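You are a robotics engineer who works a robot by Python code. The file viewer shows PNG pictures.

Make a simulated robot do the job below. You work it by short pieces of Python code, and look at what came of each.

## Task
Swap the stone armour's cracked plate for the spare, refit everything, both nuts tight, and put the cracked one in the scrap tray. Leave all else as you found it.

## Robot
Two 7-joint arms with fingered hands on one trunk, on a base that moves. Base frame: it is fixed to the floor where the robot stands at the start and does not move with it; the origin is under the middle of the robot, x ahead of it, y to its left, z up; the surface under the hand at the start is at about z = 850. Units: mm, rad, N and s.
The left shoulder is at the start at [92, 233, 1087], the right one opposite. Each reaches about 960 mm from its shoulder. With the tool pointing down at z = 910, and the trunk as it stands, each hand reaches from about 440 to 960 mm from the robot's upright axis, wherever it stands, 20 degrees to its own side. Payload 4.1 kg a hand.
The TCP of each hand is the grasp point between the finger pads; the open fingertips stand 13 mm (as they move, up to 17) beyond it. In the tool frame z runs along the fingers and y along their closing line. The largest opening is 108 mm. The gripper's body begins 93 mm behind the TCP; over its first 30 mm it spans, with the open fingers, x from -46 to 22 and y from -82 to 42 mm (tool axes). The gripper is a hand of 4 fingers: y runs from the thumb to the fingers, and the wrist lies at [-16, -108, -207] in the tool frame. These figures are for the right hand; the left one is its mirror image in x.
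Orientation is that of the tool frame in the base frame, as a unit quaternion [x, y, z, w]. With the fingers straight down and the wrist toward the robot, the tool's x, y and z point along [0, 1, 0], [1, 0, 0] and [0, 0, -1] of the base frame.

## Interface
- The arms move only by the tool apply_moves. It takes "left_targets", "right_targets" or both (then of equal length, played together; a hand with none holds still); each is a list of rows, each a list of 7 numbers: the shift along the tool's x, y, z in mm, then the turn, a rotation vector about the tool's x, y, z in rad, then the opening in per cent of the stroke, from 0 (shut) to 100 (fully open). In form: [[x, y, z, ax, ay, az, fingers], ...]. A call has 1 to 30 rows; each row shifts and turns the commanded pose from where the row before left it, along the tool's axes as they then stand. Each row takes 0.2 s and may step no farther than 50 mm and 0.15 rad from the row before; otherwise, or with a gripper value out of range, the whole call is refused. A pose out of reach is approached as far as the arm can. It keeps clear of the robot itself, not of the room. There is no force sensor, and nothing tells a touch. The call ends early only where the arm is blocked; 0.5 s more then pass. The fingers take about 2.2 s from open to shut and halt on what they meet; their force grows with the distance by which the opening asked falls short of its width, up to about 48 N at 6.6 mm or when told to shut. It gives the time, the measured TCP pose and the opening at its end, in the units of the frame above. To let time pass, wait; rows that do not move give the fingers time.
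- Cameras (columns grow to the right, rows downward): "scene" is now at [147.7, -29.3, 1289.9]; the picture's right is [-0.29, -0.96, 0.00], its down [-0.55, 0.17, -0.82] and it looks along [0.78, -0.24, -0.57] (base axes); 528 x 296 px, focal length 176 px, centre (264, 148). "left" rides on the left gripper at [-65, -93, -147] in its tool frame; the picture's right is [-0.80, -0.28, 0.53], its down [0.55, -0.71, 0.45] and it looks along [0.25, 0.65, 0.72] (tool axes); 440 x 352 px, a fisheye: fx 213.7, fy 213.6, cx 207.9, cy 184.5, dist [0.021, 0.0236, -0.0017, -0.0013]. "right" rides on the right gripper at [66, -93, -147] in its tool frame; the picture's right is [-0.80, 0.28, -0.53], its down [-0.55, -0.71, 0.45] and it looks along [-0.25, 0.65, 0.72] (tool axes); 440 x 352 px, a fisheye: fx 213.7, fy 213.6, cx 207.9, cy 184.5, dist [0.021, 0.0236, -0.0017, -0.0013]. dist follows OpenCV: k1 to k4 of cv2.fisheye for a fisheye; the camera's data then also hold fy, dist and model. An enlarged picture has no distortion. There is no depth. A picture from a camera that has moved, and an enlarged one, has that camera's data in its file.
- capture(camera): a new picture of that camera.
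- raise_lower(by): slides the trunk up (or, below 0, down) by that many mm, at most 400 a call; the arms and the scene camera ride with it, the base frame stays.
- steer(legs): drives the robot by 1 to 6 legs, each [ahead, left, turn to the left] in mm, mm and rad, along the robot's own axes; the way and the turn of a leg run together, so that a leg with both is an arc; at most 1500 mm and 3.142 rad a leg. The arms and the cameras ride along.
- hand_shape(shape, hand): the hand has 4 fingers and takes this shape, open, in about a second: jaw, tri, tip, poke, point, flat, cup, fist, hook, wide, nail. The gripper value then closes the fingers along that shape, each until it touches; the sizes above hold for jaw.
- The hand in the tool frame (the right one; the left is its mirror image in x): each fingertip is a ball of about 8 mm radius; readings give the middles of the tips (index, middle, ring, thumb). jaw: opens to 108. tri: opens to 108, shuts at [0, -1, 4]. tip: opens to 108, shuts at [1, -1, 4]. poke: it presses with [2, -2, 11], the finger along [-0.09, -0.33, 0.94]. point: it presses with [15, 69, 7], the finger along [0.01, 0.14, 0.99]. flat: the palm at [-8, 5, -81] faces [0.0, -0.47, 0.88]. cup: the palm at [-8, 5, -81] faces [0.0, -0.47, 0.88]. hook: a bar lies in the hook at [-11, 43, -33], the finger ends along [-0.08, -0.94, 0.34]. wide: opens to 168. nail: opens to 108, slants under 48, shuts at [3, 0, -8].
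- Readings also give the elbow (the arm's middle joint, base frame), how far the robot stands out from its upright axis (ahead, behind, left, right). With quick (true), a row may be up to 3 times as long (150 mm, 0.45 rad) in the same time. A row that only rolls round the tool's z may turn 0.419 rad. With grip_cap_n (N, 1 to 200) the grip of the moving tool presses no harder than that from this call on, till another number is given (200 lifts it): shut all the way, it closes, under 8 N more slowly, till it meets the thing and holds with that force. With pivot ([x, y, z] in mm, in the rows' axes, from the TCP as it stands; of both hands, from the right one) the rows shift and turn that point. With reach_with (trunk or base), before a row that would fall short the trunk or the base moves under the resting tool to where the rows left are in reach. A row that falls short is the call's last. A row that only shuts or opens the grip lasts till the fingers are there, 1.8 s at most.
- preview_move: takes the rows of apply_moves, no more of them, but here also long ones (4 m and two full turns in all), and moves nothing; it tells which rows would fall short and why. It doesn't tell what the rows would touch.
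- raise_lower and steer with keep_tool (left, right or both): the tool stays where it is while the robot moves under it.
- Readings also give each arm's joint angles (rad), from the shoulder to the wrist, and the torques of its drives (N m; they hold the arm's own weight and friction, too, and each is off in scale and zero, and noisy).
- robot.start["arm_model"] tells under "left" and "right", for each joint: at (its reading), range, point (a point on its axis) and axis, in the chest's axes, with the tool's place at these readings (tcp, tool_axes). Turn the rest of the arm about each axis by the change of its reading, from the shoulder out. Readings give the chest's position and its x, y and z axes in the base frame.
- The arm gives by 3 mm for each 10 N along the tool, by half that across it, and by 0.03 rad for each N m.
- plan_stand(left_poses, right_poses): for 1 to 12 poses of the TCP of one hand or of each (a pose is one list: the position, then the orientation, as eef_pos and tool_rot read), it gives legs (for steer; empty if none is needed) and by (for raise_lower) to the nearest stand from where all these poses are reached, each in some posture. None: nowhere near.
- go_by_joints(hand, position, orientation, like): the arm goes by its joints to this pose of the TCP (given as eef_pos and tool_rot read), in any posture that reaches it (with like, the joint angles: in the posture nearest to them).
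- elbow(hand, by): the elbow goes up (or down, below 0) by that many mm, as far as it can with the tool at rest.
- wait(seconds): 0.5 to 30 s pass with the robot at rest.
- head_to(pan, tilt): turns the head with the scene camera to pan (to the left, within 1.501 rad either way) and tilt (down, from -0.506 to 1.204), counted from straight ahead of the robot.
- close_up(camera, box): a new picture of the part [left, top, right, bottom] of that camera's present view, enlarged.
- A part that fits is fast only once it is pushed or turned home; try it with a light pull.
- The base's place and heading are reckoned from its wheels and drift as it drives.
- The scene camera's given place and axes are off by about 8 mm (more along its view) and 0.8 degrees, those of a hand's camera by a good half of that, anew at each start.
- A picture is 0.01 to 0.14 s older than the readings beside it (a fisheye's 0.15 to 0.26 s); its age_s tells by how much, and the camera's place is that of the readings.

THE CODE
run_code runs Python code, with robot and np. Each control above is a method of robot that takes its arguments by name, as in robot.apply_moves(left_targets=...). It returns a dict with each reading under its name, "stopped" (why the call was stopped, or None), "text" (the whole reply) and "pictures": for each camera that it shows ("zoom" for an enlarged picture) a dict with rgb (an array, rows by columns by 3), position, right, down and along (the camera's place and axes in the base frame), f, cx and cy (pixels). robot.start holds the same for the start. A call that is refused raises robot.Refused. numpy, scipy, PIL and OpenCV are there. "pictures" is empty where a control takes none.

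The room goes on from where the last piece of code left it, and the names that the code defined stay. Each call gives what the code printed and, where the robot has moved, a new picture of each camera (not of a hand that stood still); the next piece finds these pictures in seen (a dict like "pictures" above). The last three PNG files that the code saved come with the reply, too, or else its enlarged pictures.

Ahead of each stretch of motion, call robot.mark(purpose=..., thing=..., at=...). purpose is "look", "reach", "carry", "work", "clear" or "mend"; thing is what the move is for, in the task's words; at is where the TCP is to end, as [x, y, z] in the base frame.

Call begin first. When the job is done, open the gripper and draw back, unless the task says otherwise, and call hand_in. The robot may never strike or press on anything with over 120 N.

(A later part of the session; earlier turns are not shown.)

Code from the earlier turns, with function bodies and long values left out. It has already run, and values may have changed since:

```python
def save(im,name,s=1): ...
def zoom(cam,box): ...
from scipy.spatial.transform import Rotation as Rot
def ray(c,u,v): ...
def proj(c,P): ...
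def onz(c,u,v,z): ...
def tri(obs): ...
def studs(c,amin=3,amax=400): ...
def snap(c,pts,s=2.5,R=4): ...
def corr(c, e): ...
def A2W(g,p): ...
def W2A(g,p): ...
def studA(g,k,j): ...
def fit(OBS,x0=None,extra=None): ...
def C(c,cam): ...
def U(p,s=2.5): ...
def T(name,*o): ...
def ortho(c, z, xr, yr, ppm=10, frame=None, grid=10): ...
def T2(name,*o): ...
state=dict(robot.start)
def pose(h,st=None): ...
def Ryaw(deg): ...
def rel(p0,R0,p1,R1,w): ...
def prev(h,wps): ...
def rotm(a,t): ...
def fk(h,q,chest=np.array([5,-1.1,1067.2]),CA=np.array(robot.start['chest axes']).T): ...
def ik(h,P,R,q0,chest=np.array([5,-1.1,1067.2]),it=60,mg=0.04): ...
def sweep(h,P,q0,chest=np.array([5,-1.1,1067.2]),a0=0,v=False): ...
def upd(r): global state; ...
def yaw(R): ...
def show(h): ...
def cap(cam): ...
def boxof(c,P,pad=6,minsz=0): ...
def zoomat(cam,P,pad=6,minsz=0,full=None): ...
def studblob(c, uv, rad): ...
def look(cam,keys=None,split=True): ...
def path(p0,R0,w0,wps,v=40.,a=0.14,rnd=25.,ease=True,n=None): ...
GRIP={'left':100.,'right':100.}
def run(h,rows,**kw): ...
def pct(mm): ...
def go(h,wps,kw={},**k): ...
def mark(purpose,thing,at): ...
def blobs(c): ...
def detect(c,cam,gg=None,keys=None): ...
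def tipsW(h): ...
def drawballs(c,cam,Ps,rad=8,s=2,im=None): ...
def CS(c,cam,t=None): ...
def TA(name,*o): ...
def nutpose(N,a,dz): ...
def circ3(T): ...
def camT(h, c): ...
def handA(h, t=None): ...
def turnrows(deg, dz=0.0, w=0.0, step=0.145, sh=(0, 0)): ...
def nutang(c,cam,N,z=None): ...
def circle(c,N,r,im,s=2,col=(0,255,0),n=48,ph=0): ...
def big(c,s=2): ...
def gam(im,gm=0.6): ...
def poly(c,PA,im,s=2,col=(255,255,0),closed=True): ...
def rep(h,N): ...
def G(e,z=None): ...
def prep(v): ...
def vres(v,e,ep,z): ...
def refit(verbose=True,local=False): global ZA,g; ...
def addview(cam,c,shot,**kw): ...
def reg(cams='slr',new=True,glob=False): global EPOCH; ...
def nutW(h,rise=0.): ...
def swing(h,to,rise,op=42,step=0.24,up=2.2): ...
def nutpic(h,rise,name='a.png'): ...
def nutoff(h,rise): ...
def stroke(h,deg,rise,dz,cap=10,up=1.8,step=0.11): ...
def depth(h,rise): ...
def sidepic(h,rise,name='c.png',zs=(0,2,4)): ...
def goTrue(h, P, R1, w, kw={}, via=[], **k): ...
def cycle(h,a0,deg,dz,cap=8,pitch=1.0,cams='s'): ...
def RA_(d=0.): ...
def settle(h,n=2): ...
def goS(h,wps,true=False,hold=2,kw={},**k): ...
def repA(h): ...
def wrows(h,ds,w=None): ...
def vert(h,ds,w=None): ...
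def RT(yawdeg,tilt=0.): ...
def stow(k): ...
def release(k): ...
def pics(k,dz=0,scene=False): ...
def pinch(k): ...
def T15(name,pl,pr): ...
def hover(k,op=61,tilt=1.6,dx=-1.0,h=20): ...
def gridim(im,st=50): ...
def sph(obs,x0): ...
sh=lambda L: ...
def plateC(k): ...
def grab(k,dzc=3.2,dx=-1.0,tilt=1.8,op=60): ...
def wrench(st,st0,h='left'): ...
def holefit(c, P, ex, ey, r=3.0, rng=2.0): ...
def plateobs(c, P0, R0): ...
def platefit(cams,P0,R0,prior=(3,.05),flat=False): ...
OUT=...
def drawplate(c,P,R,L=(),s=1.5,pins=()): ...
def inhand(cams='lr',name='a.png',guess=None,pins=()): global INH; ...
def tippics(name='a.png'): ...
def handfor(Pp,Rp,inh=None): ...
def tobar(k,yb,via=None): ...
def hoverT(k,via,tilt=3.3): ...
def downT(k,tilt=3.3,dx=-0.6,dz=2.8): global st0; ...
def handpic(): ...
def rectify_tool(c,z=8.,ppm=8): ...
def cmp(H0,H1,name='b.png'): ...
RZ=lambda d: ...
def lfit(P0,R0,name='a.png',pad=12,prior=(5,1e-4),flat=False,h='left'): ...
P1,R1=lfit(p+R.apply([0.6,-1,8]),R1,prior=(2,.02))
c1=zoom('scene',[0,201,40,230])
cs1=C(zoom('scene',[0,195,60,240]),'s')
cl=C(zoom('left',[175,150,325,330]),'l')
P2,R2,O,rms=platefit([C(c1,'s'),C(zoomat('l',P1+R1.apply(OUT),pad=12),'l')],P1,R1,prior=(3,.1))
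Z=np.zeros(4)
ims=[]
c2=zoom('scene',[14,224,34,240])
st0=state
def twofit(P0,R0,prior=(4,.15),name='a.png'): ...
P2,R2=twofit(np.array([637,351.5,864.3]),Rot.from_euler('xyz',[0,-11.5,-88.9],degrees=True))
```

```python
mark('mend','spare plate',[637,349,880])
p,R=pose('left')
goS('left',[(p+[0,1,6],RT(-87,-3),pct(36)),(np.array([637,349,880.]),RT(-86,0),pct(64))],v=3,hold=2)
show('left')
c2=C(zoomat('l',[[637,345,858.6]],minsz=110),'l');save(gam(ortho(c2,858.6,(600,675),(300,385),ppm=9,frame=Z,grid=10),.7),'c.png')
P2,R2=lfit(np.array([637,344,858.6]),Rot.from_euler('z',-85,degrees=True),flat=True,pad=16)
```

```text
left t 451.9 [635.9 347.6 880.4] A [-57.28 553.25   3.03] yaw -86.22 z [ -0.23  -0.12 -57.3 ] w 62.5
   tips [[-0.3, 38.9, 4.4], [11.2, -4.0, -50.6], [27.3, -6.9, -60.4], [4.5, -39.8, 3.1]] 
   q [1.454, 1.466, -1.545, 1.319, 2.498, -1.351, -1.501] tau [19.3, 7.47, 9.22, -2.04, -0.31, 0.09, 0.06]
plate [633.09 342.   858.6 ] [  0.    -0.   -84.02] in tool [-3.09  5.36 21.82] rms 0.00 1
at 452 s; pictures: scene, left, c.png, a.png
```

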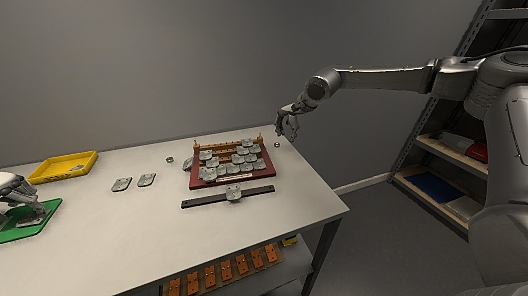

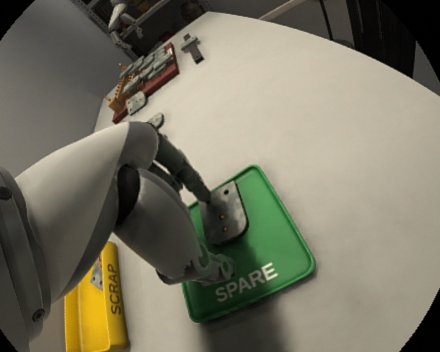

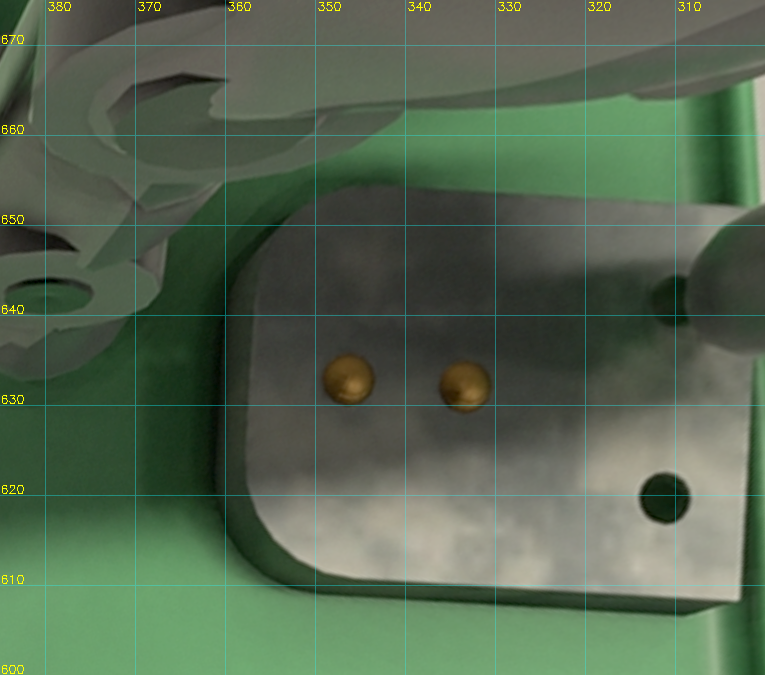

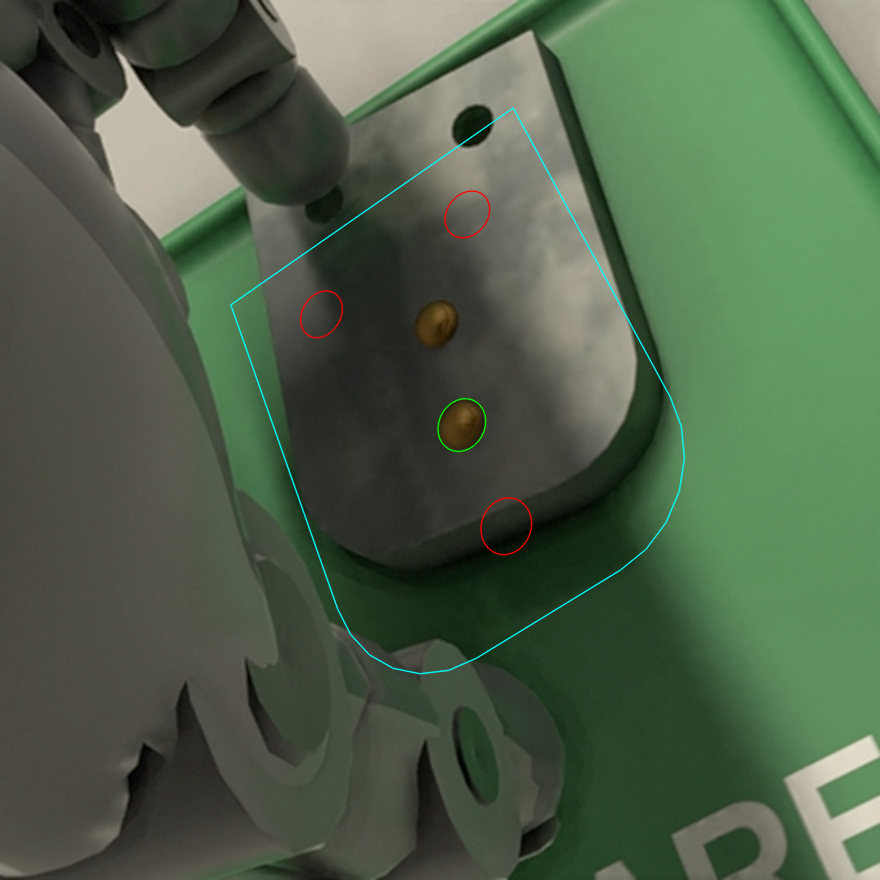

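```python
P2,R2=lfit(np.array([631.5,329.7,858.6]),Rot.from_euler('z',-92.7,degrees=True),flat=True,pad=16)
Rs=RT(-89.5,0);x0=P2[0]-0.8;w=pct(63);mark('mend','spare plate',[x0,353,867.5]);st0=state
goS('left',[((x0+1,334,879),Rs,w),((x0,332.5,872.6),Rs,w),((x0,345,872.3),Rs,w),((x0,353,868.0),Rs,w)],v=4.5,rnd=3,hold=1)
show('left');print(wrench(state,st0)[2]);p,R=pose('left')
c2=C(zoomat('l',[[635,345,858.6]],minsz=110),'l');save(gam(ortho(c2,858.6,(600,675),(295,395),ppm=9,frame=Z,grid=10),.7),'c.png')
P2,R2=lfit(np.array([x0+1,349.5,858.6]),R2,flat=True,pad=16)
```

```text
plate [631.63 329.02 858.6 ] [ -0.     0.   -93.06] in tool [-5.4  18.22 21.86] rms 0.12 4
left t 454.7 [631.1 352.5 870.6] A [-62.32 557.89  -6.77] yaw -89.20 z [  0.    0.  -57.3] w 66.7
   tips [[0.0, 38.4, 5.1], [11.2, -4.0, -50.6], [27.3, -6.9, -60.4], [4.2, -38.5, 3.4]] 
   q [1.433, 1.454, -1.546, 1.299, 2.501, -1.377, -1.571] tau [17.4, 6.64, 7.12, -2.31, -1.13, 0.08, 0.02]
(0, array([ 0. ,  1.8, -4.7]), 1.55)
plate [632.77 344.83 858.6 ] [  0.    -0.   -92.56] in tool [ 1.57  7.7  12.  ] rms 0.10 4
at 455 s; pictures: scene, left, c.png, a.png
```

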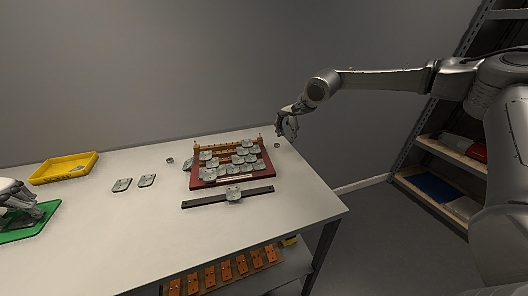

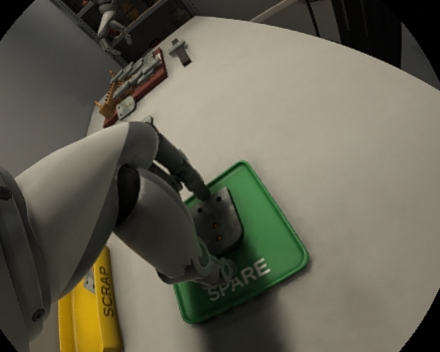

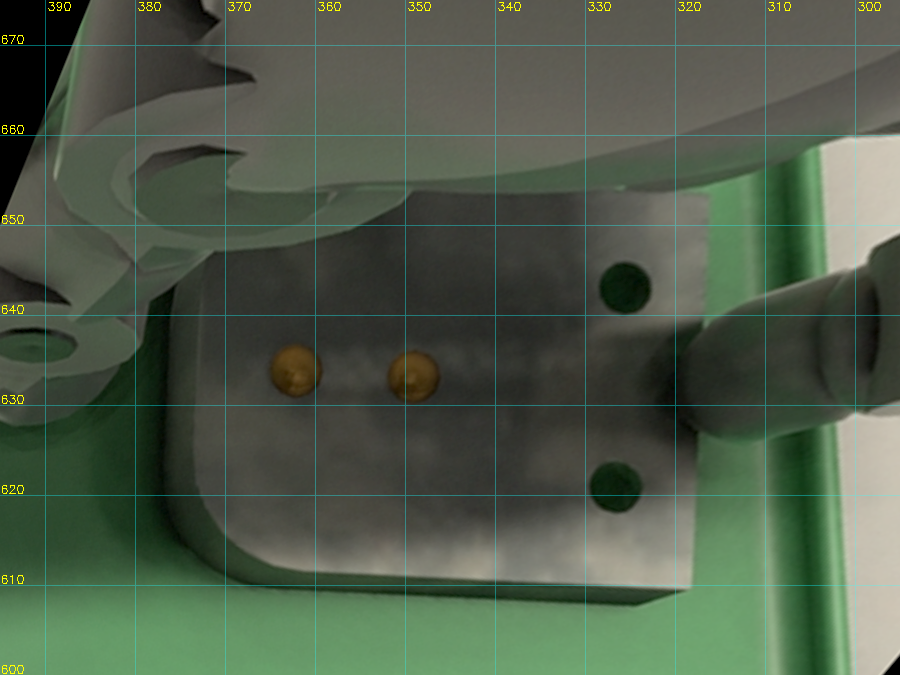

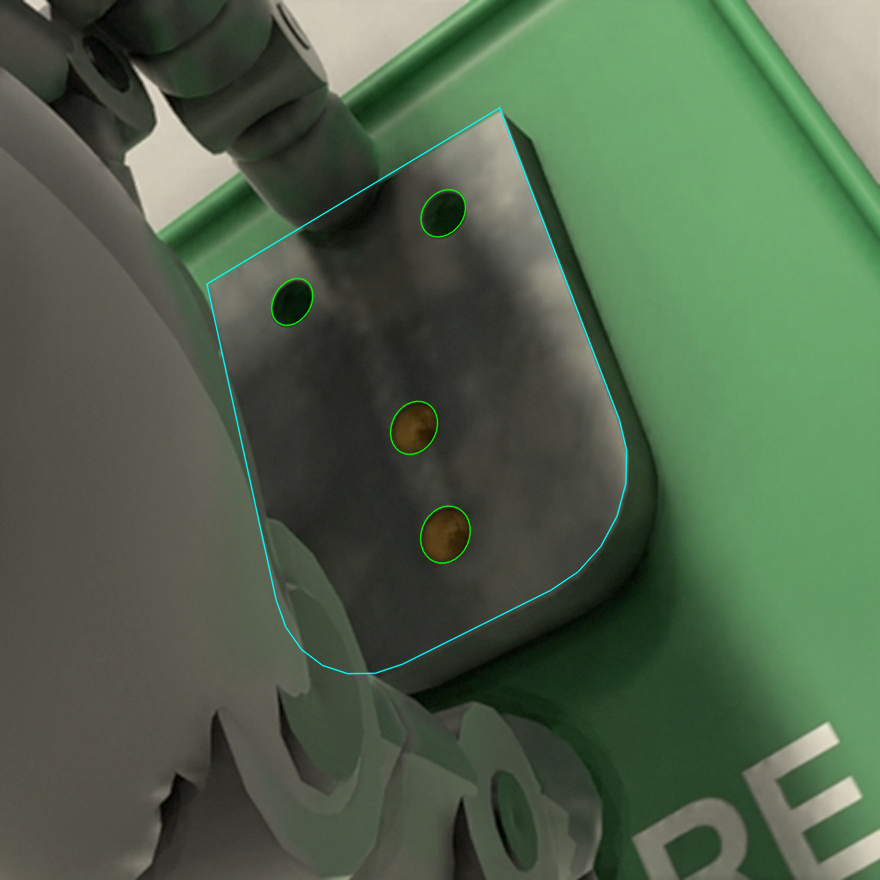

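```python
w=pct(63);mark('mend','spare plate',[631.5,355.5,867])
run('left',wrows('left',[(0,3,0),(0,4.5,0),(0,4,0.5),(0,0.5,2.5),(0,-4,1),(0,-4,-1),(0,-1,-1.5),(0,0,0),(0,0,0)]))
show('left');print(wrench(state,st0)[2]);p,R=pose('left')
c2=C(zoomat('l',[[635,350,858.6]],minsz=110),'l');save(gam(ortho(c2,857.5,(600,675),(295,395),ppm=9,frame=Z,grid=10),.7),'c.png')
P2,R2=lfit(P2+[0,11,0],R2,flat=True,pad=16)
```

```text
left t 456.7 [631.4 355.5 868.9] A [-62.18 560.9   -8.47] yaw -89.43 z [ -0.12   0.34 -57.3 ] w 65.9
   tips [[-0.8, 39.6, 4.0], [11.2, -4.0, -50.6], [27.3, -6.9, -60.4], [4.2, -38.5, 3.4]] 
   q [1.424, 1.456, -1.538, 1.297, 2.489, -1.381, -1.569] tau [19.47, 8.04, 9.26, -1.89, -0.24, 0.05, 0.02]
(0, array([-0.2, -0. ,  0.5]), 0.87)
plate [632.05 360.   858.6 ] [  0.    -0.   -92.77] in tool [ 0.71 -4.43 10.32] rms 0.09 4
at 457 s; pictures: scene, left, c.png, a.png
```

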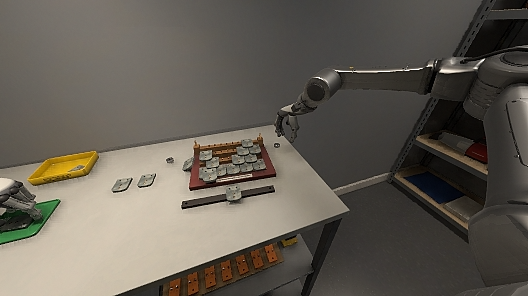

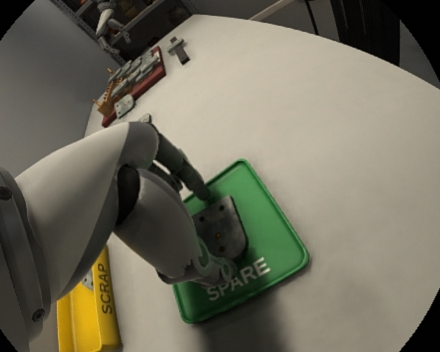

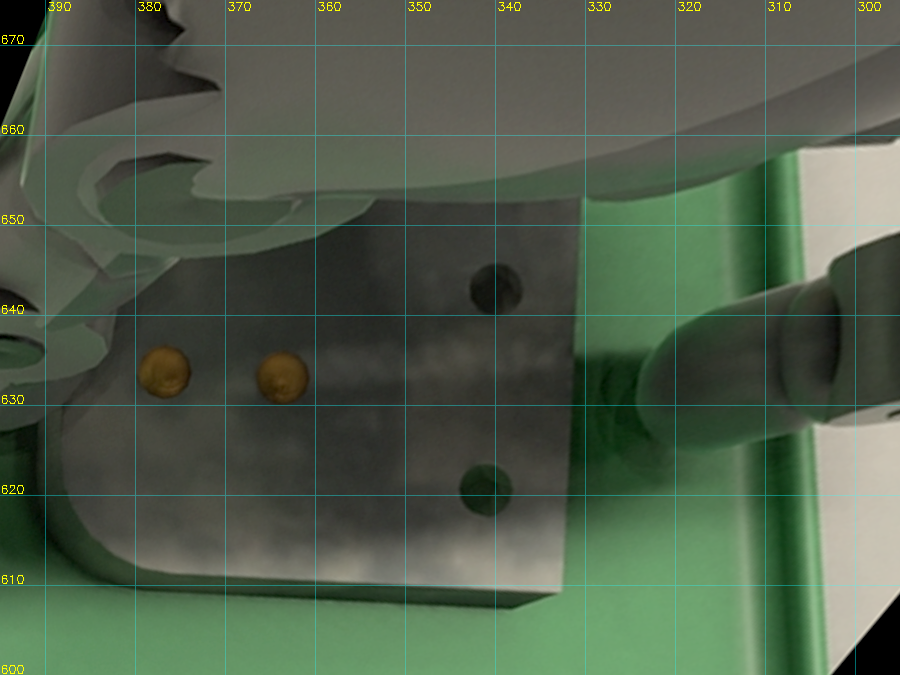

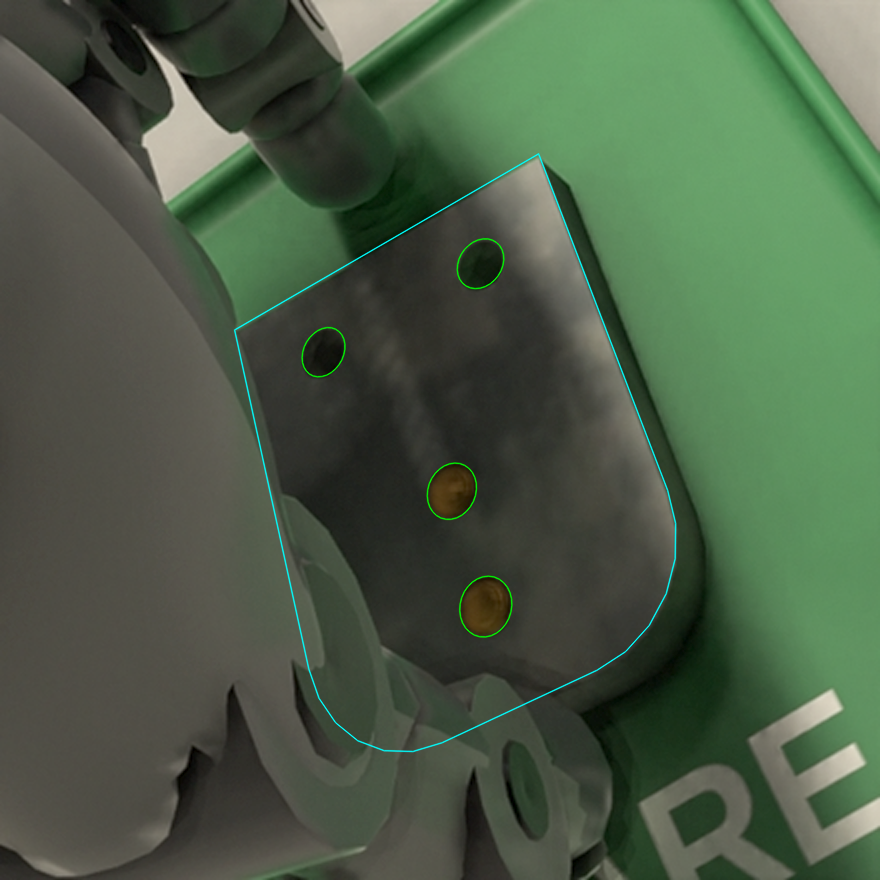

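```python
mark('mend','spare plate',[631,358.5,866.2])
run('left',wrows('left',[(-0.3,2.0,-0.5),(-0.3,1.0,-1.3),(0,0,-1.3),(0,0,0)])+[[0,0,0,0,0,0,0]],grip_cap_n=6);upd(robot.wait(seconds=1.2))
show('left');print(wrench(state,st0)[2]);P2,R2=lfit(P2,R2,flat=True,pad=16)
```

```text
left t 460.5 [629.5 360.3 868.4] A [-64.32 565.6   -8.97] yaw -89.31 z [ -0.12   0.23 -57.3 ] w 50.3
   tips [[-0.1, 28.6, 4.4], [9.8, -3.2, -63.5], [26.4, -3.9, -71.3], [4.3, -37.3, 3.6]] 
   q [1.417, 1.456, -1.534, 1.29, 2.489, -1.384, -1.576] tau [18.32, 7.18, 8.59, -2.06, -0.41, -0.07, 0.06]
(0, array([-0.6,  0.2, -1.5]), 0.49)
plate [631.01 362.18 858.6 ] [  0.   -0.  -93.3] in tool [ 1.55 -1.82  9.8 ] rms 0.13 4
at 460 s; pictures: scene, left, a.png
```

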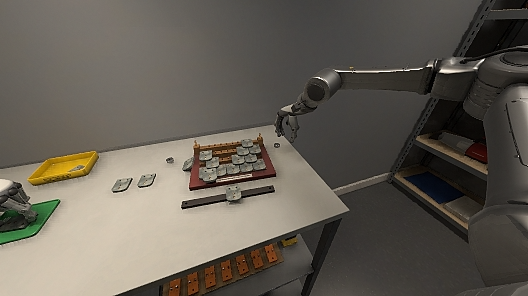

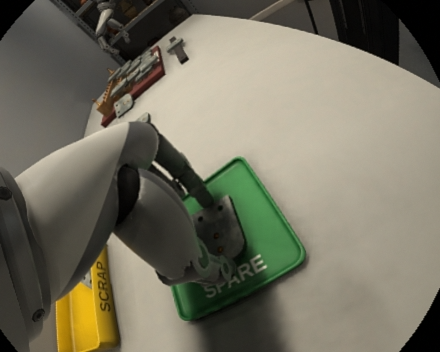

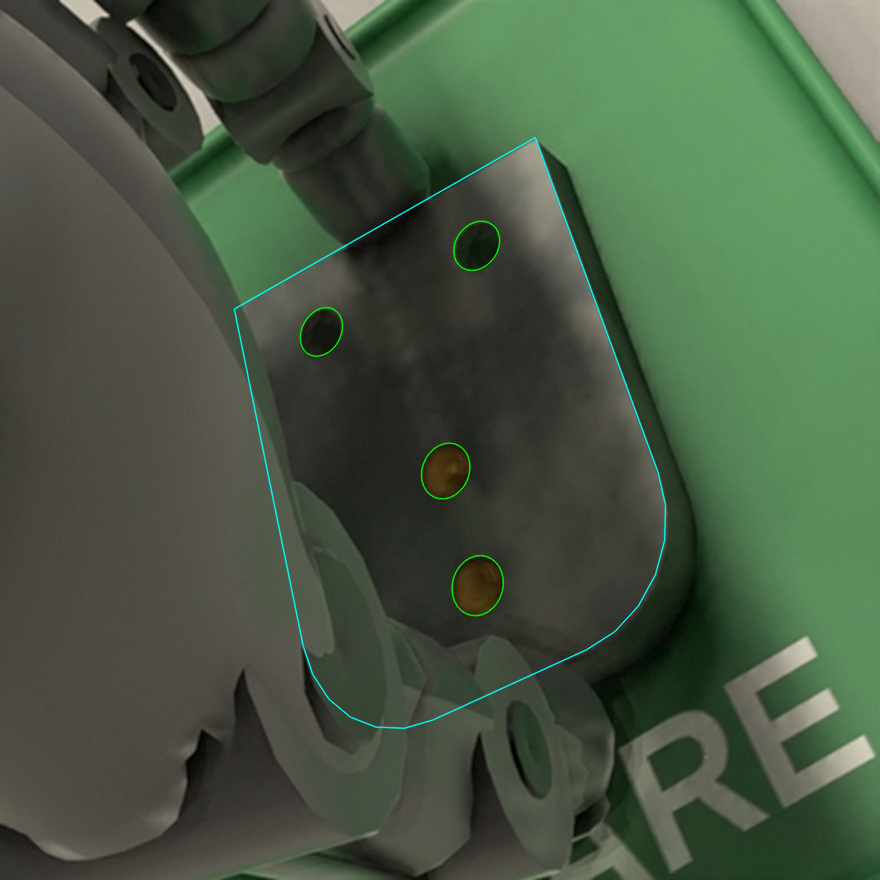

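```python
def touch(st0,F0=2.5,step=1.0,n=4,h='left'):
    for i in range(n):
        F=-wrench(state,st0,h)[2][1][2]
        if F>=F0:break
        run(h,vert(h,(-step,0)))
    print('touch z',pose(h)[0],'F',wrench(state,st0,h)[2][1])
run('left',[[0,0,0,0,0,0,pct(59)]])
run('left',vert('left',(-1.2,-1.0,0)))
touch(st0)
P2,R2=lfit(P2,R2,flat=True,pad=16);print(state['left_fingertips'],state['left_width'])
```

```text
touch z [629.3 358.9 866.6] F [ 0.2  0.4 -6. ]
plate [630.45 361.51 858.61] [  0.    -0.   -93.31] in tool [ 1.21 -2.59  7.99] rms 0.10 4
[[-0.1, 34.1, 4.7], [9.8, -3.2, -63.5], [26.4, -3.9, -71.3], [4.1, -38.9, 2.9]] 59.2
at 463 s; pictures: scene, left, a.png
```

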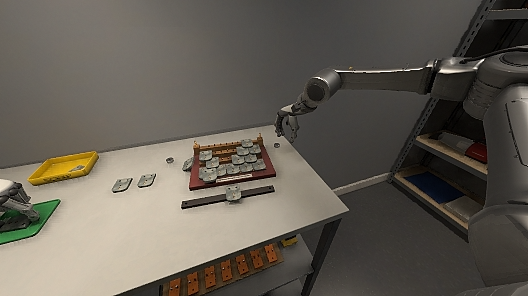

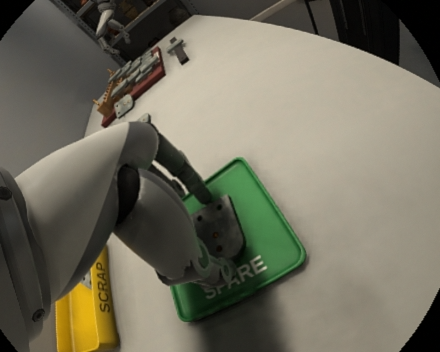

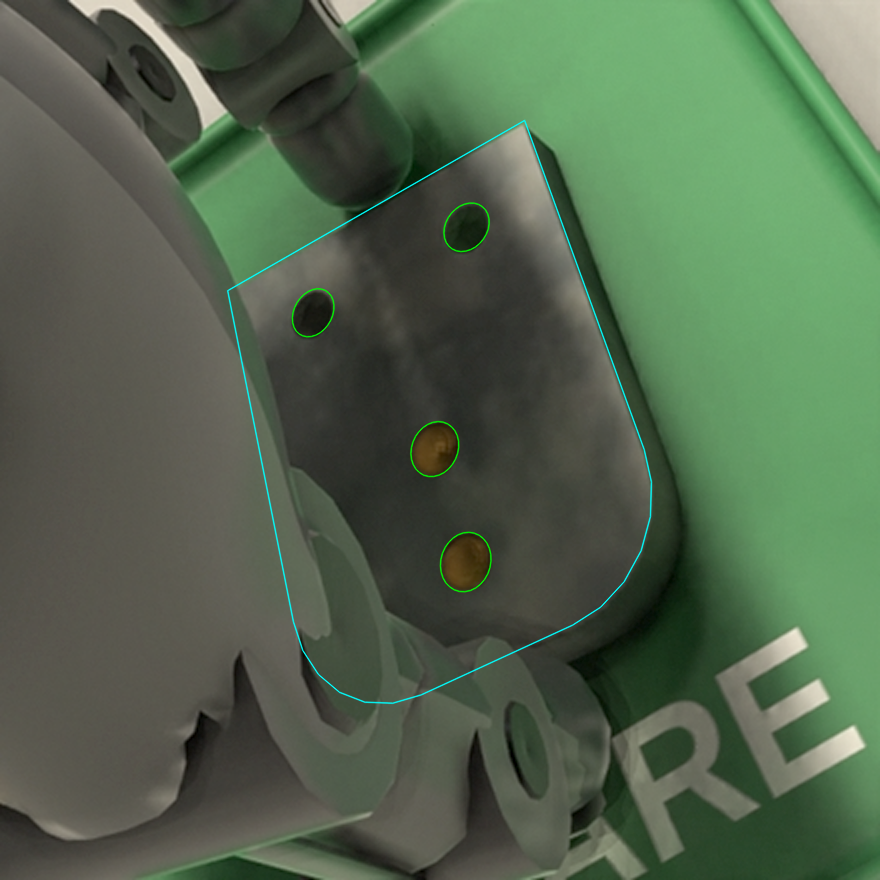

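```python
mark('carry','spare plate',pose('left')[0]+[0,0,6])
run('left',[[0,0,0,0,0,0,0]],grip_cap_n=7);upd(robot.wait(seconds=1.2));print(state['left_width'],state['left_fingertips']);H0=handpic()
run('left',[[0,0,0,-a,0,0,0] for a in (0.015,0.03,0.04,0.04,0.03,0.015,0)],pivot=[3,-39,14])
show('left');print(wrench(state,st0));H1=handpic();cmp(H0,H1,'c.png')
p,R=pose('left');P2,R2=twofit(P2+[0,1.5,4.5],R2*Rot.from_euler('y',-9.5,degrees=True))
```

```text
51.5 [[-0.5, 31.5, 4.1], [10.0, -2.5, -64.3], [26.1, -4.1, -70.8], [3.9, -36.3, 3.0]]
left t 467.7 [630.9 363.  871. ] A [-63.06 568.37  -6.37] yaw -89.39 z [ -0.3   -9.25 -56.55] w 40.1
   tips [[-0.6, 20.1, 3.1], [9.6, -3.1, -61.5], [27.2, -4.5, -68.2], [2.7, -27.6, 2.7]] 
   q [1.34, 1.415, -1.461, 1.112, 2.634, -1.511, -1.684] tau [19.01, 8.27, 8.25, -1.69, 0.07, 0.0, 0.03]
[(-45, array([-0.6, -0.8, -0.6]), 2.42), (-20, array([-0.7, -0.8, -0.4]), 2.43), (0, array([-0.7, -0.8, -0.3]), 2.43), (20, array([-0.7, -0.8, -0.2]), 2.44), (45, array([-0.7, -0.7, -0. ]), 2.45)]
plate [630.45 358.54 860.12] [ -0.82   1.18 -91.08] rms 0.05 [4, 0] front,back [[631.0, 386.5, 860.7], [629.9, 330.6, 859.5]] tool [[0.4, -24.9, 6.4], [-1.2, 30.2, 16.5]]
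at 468 s; pictures: scene, left, c.png, a.png, b.png
```

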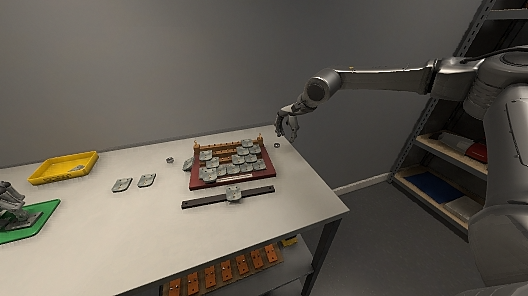

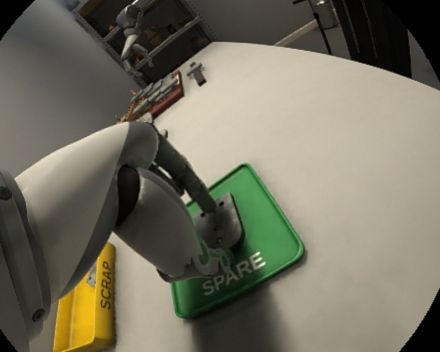

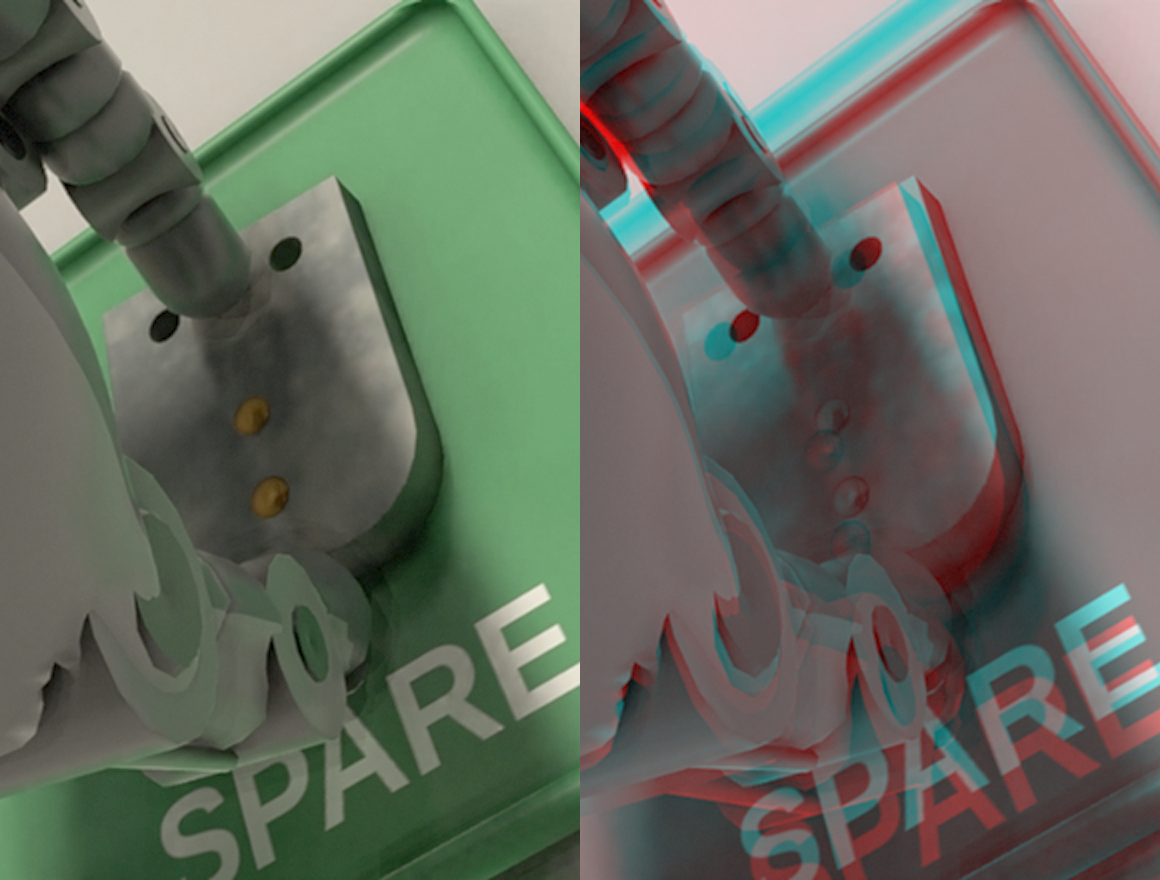

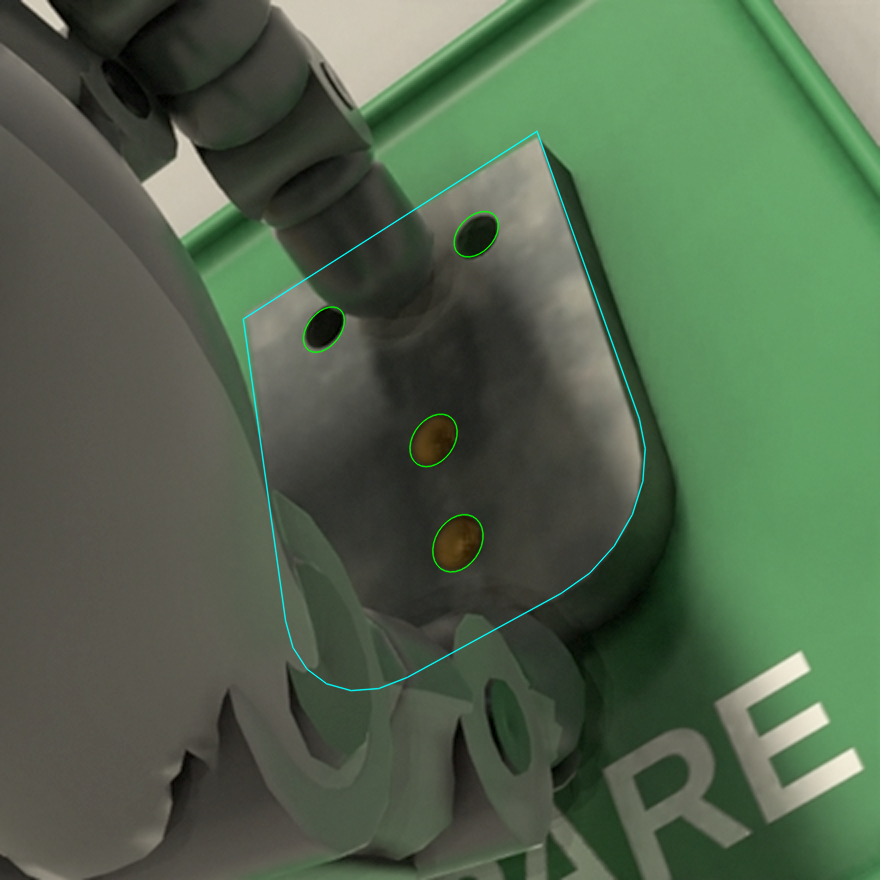

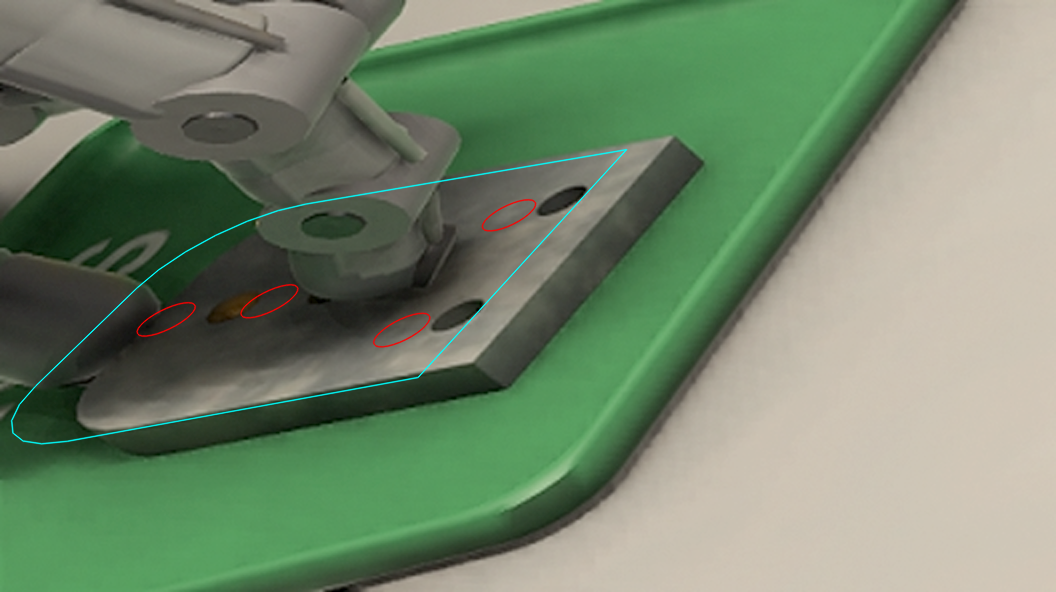

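```python
mark('mend','spare plate',[631,355,867])
p,R=pose('left')
goS('left',[(p+[0,-2,7],RT(-85,-5),pct(45)),(np.array([631,356,885.]),RT(-65,0),pct(60))],v=8,hold=0)
upd(robot.hand_shape(shape='nail',hand='left'));GRIP['left']=100
Rn=RT(-2,0)
goS('left',[(np.array([631.5,354,880.]),Rn,pct(56)),(np.array([631.5,354,868.]),Rn,pct(48.5))],v=6,hold=3)
show('left');P2,R2=lfit(np.array([630.5,355.5,858.6]),Rot.from_euler('z',-92,degrees=True),flat=True,pad=30)
c1=zoom('scene',[0,200,50,245]);save(gam(big(c1,2),.6),'b.png')
```

```text
left t 473.7 [630.2 353.5 868.7] A [-63.28 558.84  -8.67] yaw -1.62 z [ -0.32   0.   -57.3 ] w 48.6
   tips [[0.5, 31.5, -7.1], [9.5, -4.1, -50.9], [27.1, -7.7, -59.7], [2.1, -31.9, -7.8]] 
   q [1.496, 1.765, -1.808, 2.046, 1.182, -0.614, 0.82] tau [14.18, 4.81, 10.06, -1.63, -1.34, 0.66, 0.07]
plate [631.68 350.04 858.6 ] [  0.    -0.   -90.19] in tool [-3.42  1.63 10.09] rms 0.16 4
at 474 s; pictures: scene, left, a.png, b.png
```

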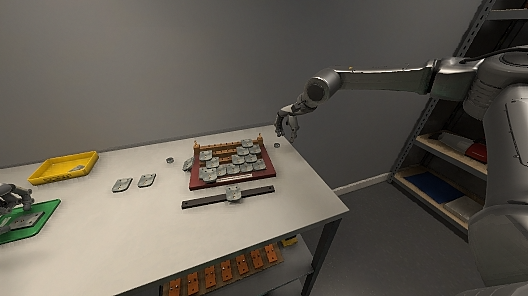

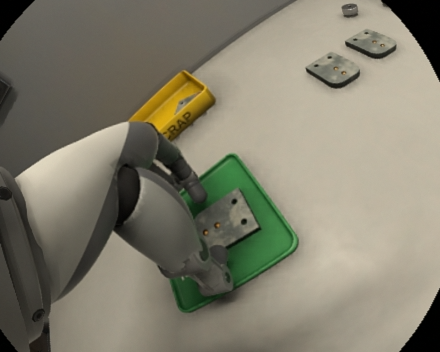

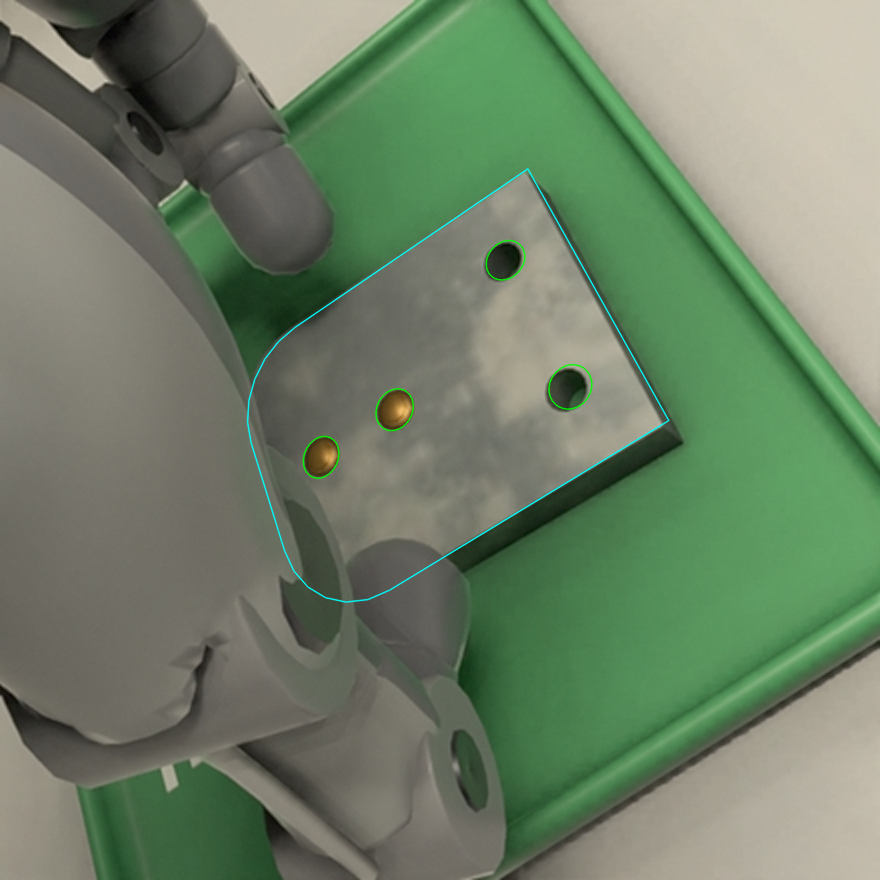

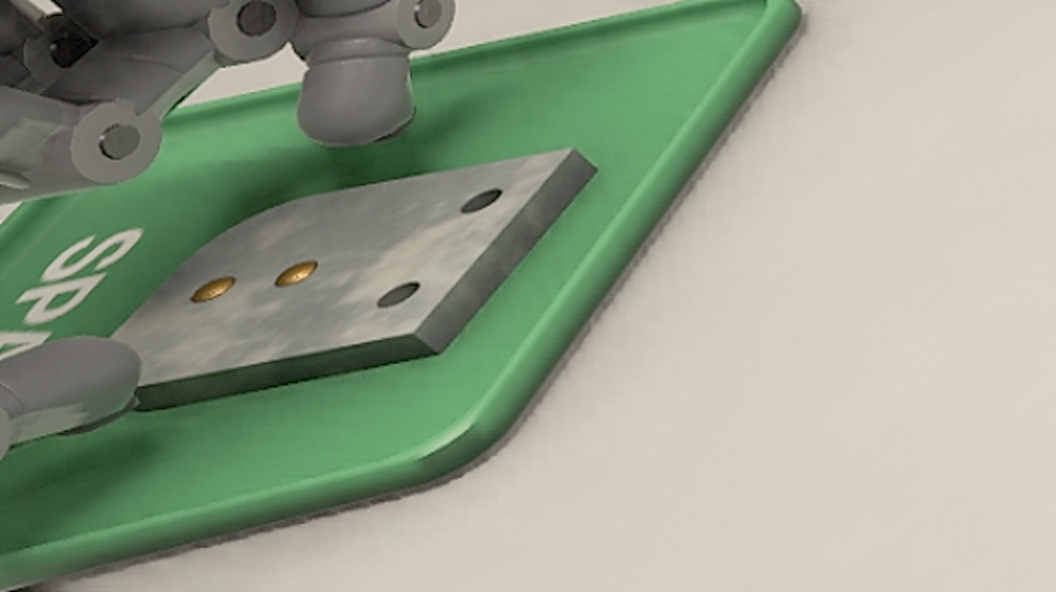

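```python
c0=zoom('scene',[0,221,16,233]);save(gam(big(c0,2),.55),'c.png')
st0=state;w=GRIP['left'];mark('reach','spare plate',[632,350.4,855.4])
run('left',[[-1.8,1.2,1.5,0,0,-0.025,w],[-1.3,0.7,2.5,0,0,-0.025,w],[0,0,4,0,0,0,w],[0,0,3.5,0,0,0,w],[0,0,1.8,0,0,0,w],[0,0,0,0,0,0,w],[0,0,0,0,0,0,w]])
touch(st0,F0=2.0,step=0.9)
show('left');print(wrench(state,st0));P2,R2=lfit(P2,R2,flat=True,pad=20)
c1=zoom('scene',[0,210,36,240]);save(gam(big(c1,2),.6),'b.png')
```

```text
touch z [632.2 351.9 857.2] F [-1.  -0.6 -3.9]
left t 476.4 [632.2 351.9 857.2] A [-61.2  557.35 -20.17] yaw 1.30 z [ -0.16  -0.   -57.3 ] w 48.7
   tips [[0.2, 31.6, -7.8], [9.5, -4.1, -50.9], [27.1, -7.7, -59.7], [2.3, -32.3, -9.0]] 
   q [1.452, 1.745, -1.81, 2.051, 1.072, -0.607, 0.956] tau [11.95, 4.17, 7.96, -0.65, -0.97, 0.37, 0.07]
[(-45, array([-1.4, -0.6, -4.1]), 0.58), (-20, array([-1.2, -0.6, -4. ]), 0.67), (0, array([-1. , -0.6, -3.9]), 0.75), (20, array([-0.9, -0.6, -3.7]), 0.84), (45, array([-0.8, -0.6, -3.6]), 0.95)]
plate [632.1  350.13 858.6 ] [  0.    -0.   -90.35] in tool [-1.77 -0.14 -1.4 ] rms 0.18 3
at 476 s; pictures: scene, left, c.png, a.png, b.png
```

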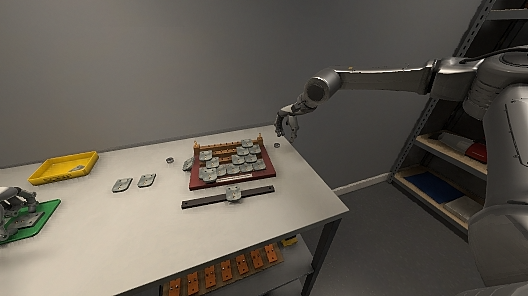

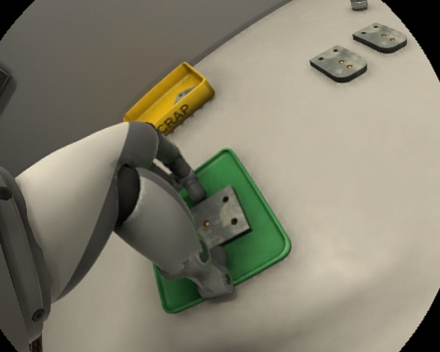

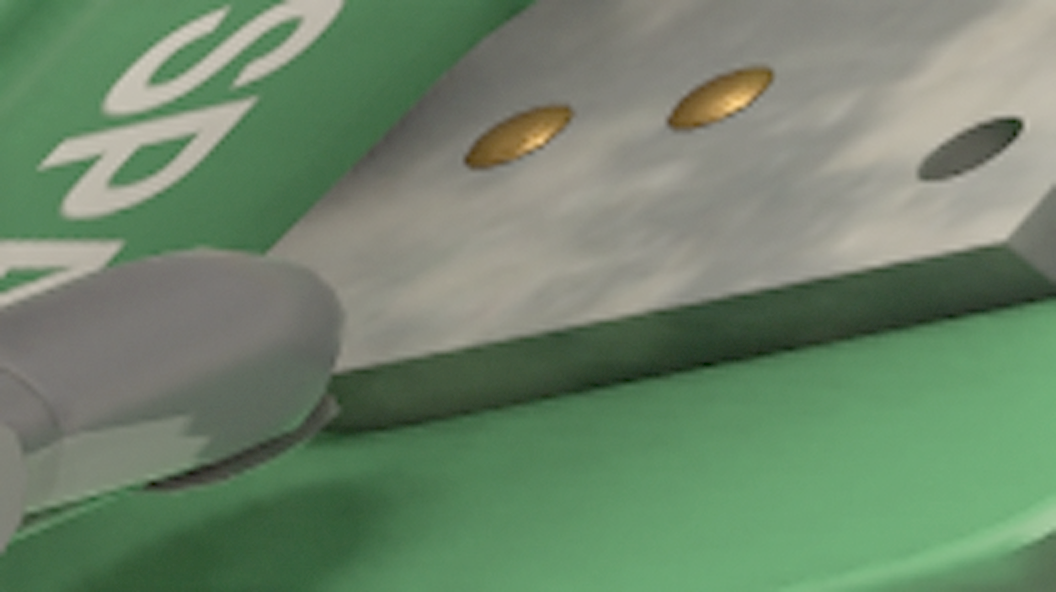

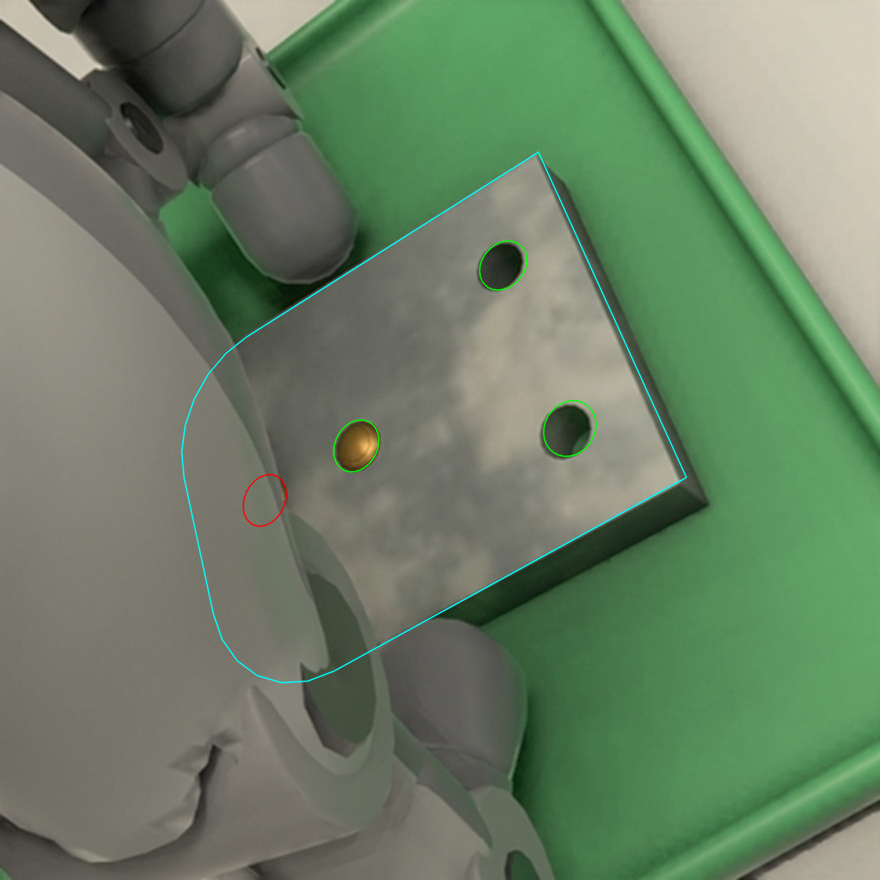

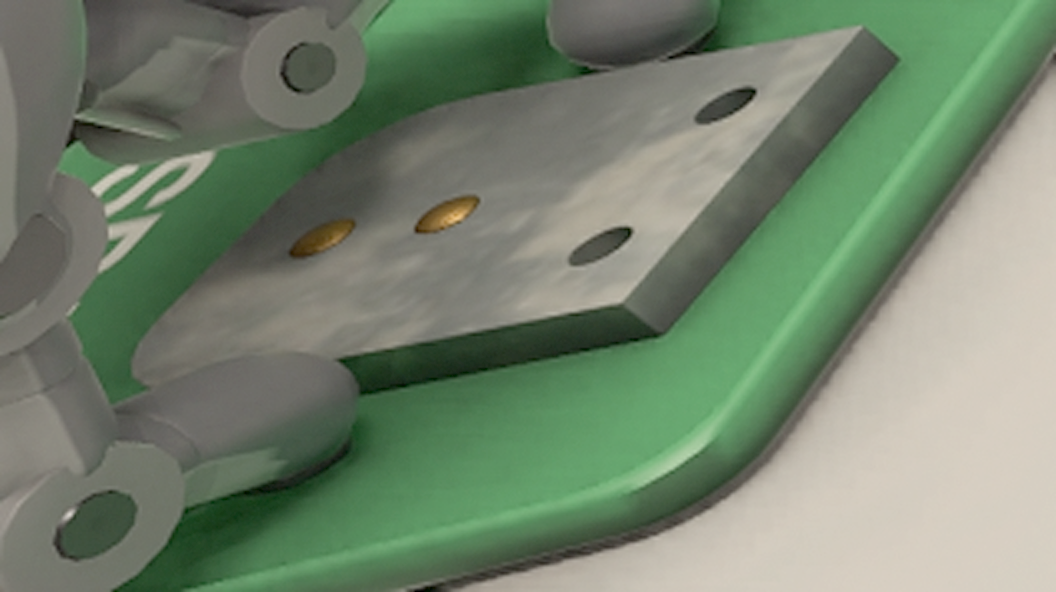

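```python
mark('reach','spare plate',[642,350.6,855.4])
run('left',wrows('left',[(0,0,2.0),(3,-0.4,0.5),(5,-0.5,0),(4.5,-0.4,0),(0,0,-0.8),(-2.0,0,-1.6),(0,0,-1.4),(0,0,0),(0,0,0)]))
touch(st0,F0=2.0,step=0.9)
show('left');print(wrench(state,st0));P2,R2=lfit(P2+[10,0,0],R2,flat=True,pad=20)
c1=zoom('scene',[0,208,36,238]);save(gam(big(c1,2),.6),'b.png')
```

```text
touch z [644.4 349.3 855.8] F [-3.  -0.7 -3. ]
left t 478.3 [644.4 349.3 855.8] A [-48.88 555.38 -21.57] yaw 1.30 z [ -0.16  -0.16 -57.3 ] w 48.7
   tips [[0.2, 31.6, -7.8], [9.5, -4.1, -50.9], [27.1, -7.7, -59.7], [1.7, -33.1, -8.9]] 
   q [1.45, 1.717, -1.799, 2.019, 1.089, -0.609, 0.946] tau [12.46, 4.56, 7.47, -0.48, -0.75, 0.22, 0.05]
[(-45, array([-3.3, -0.6, -3.1]), 1.12), (-20, array([-3.1, -0.7, -3.1]), 1.13), (0, array([-3. , -0.7, -3. ]), 1.15), (20, array([-2.8, -0.6, -2.9]), 1.18), (45, array([-2.7, -0.6, -2.8]), 1.22)]
plate [642.27 346.81 858.6 ] [  0.    -0.   -93.48] in tool [-2.45 -2.2  -2.78] rms 0.21 3
at 478 s; pictures: scene, left, a.png, b.png
```

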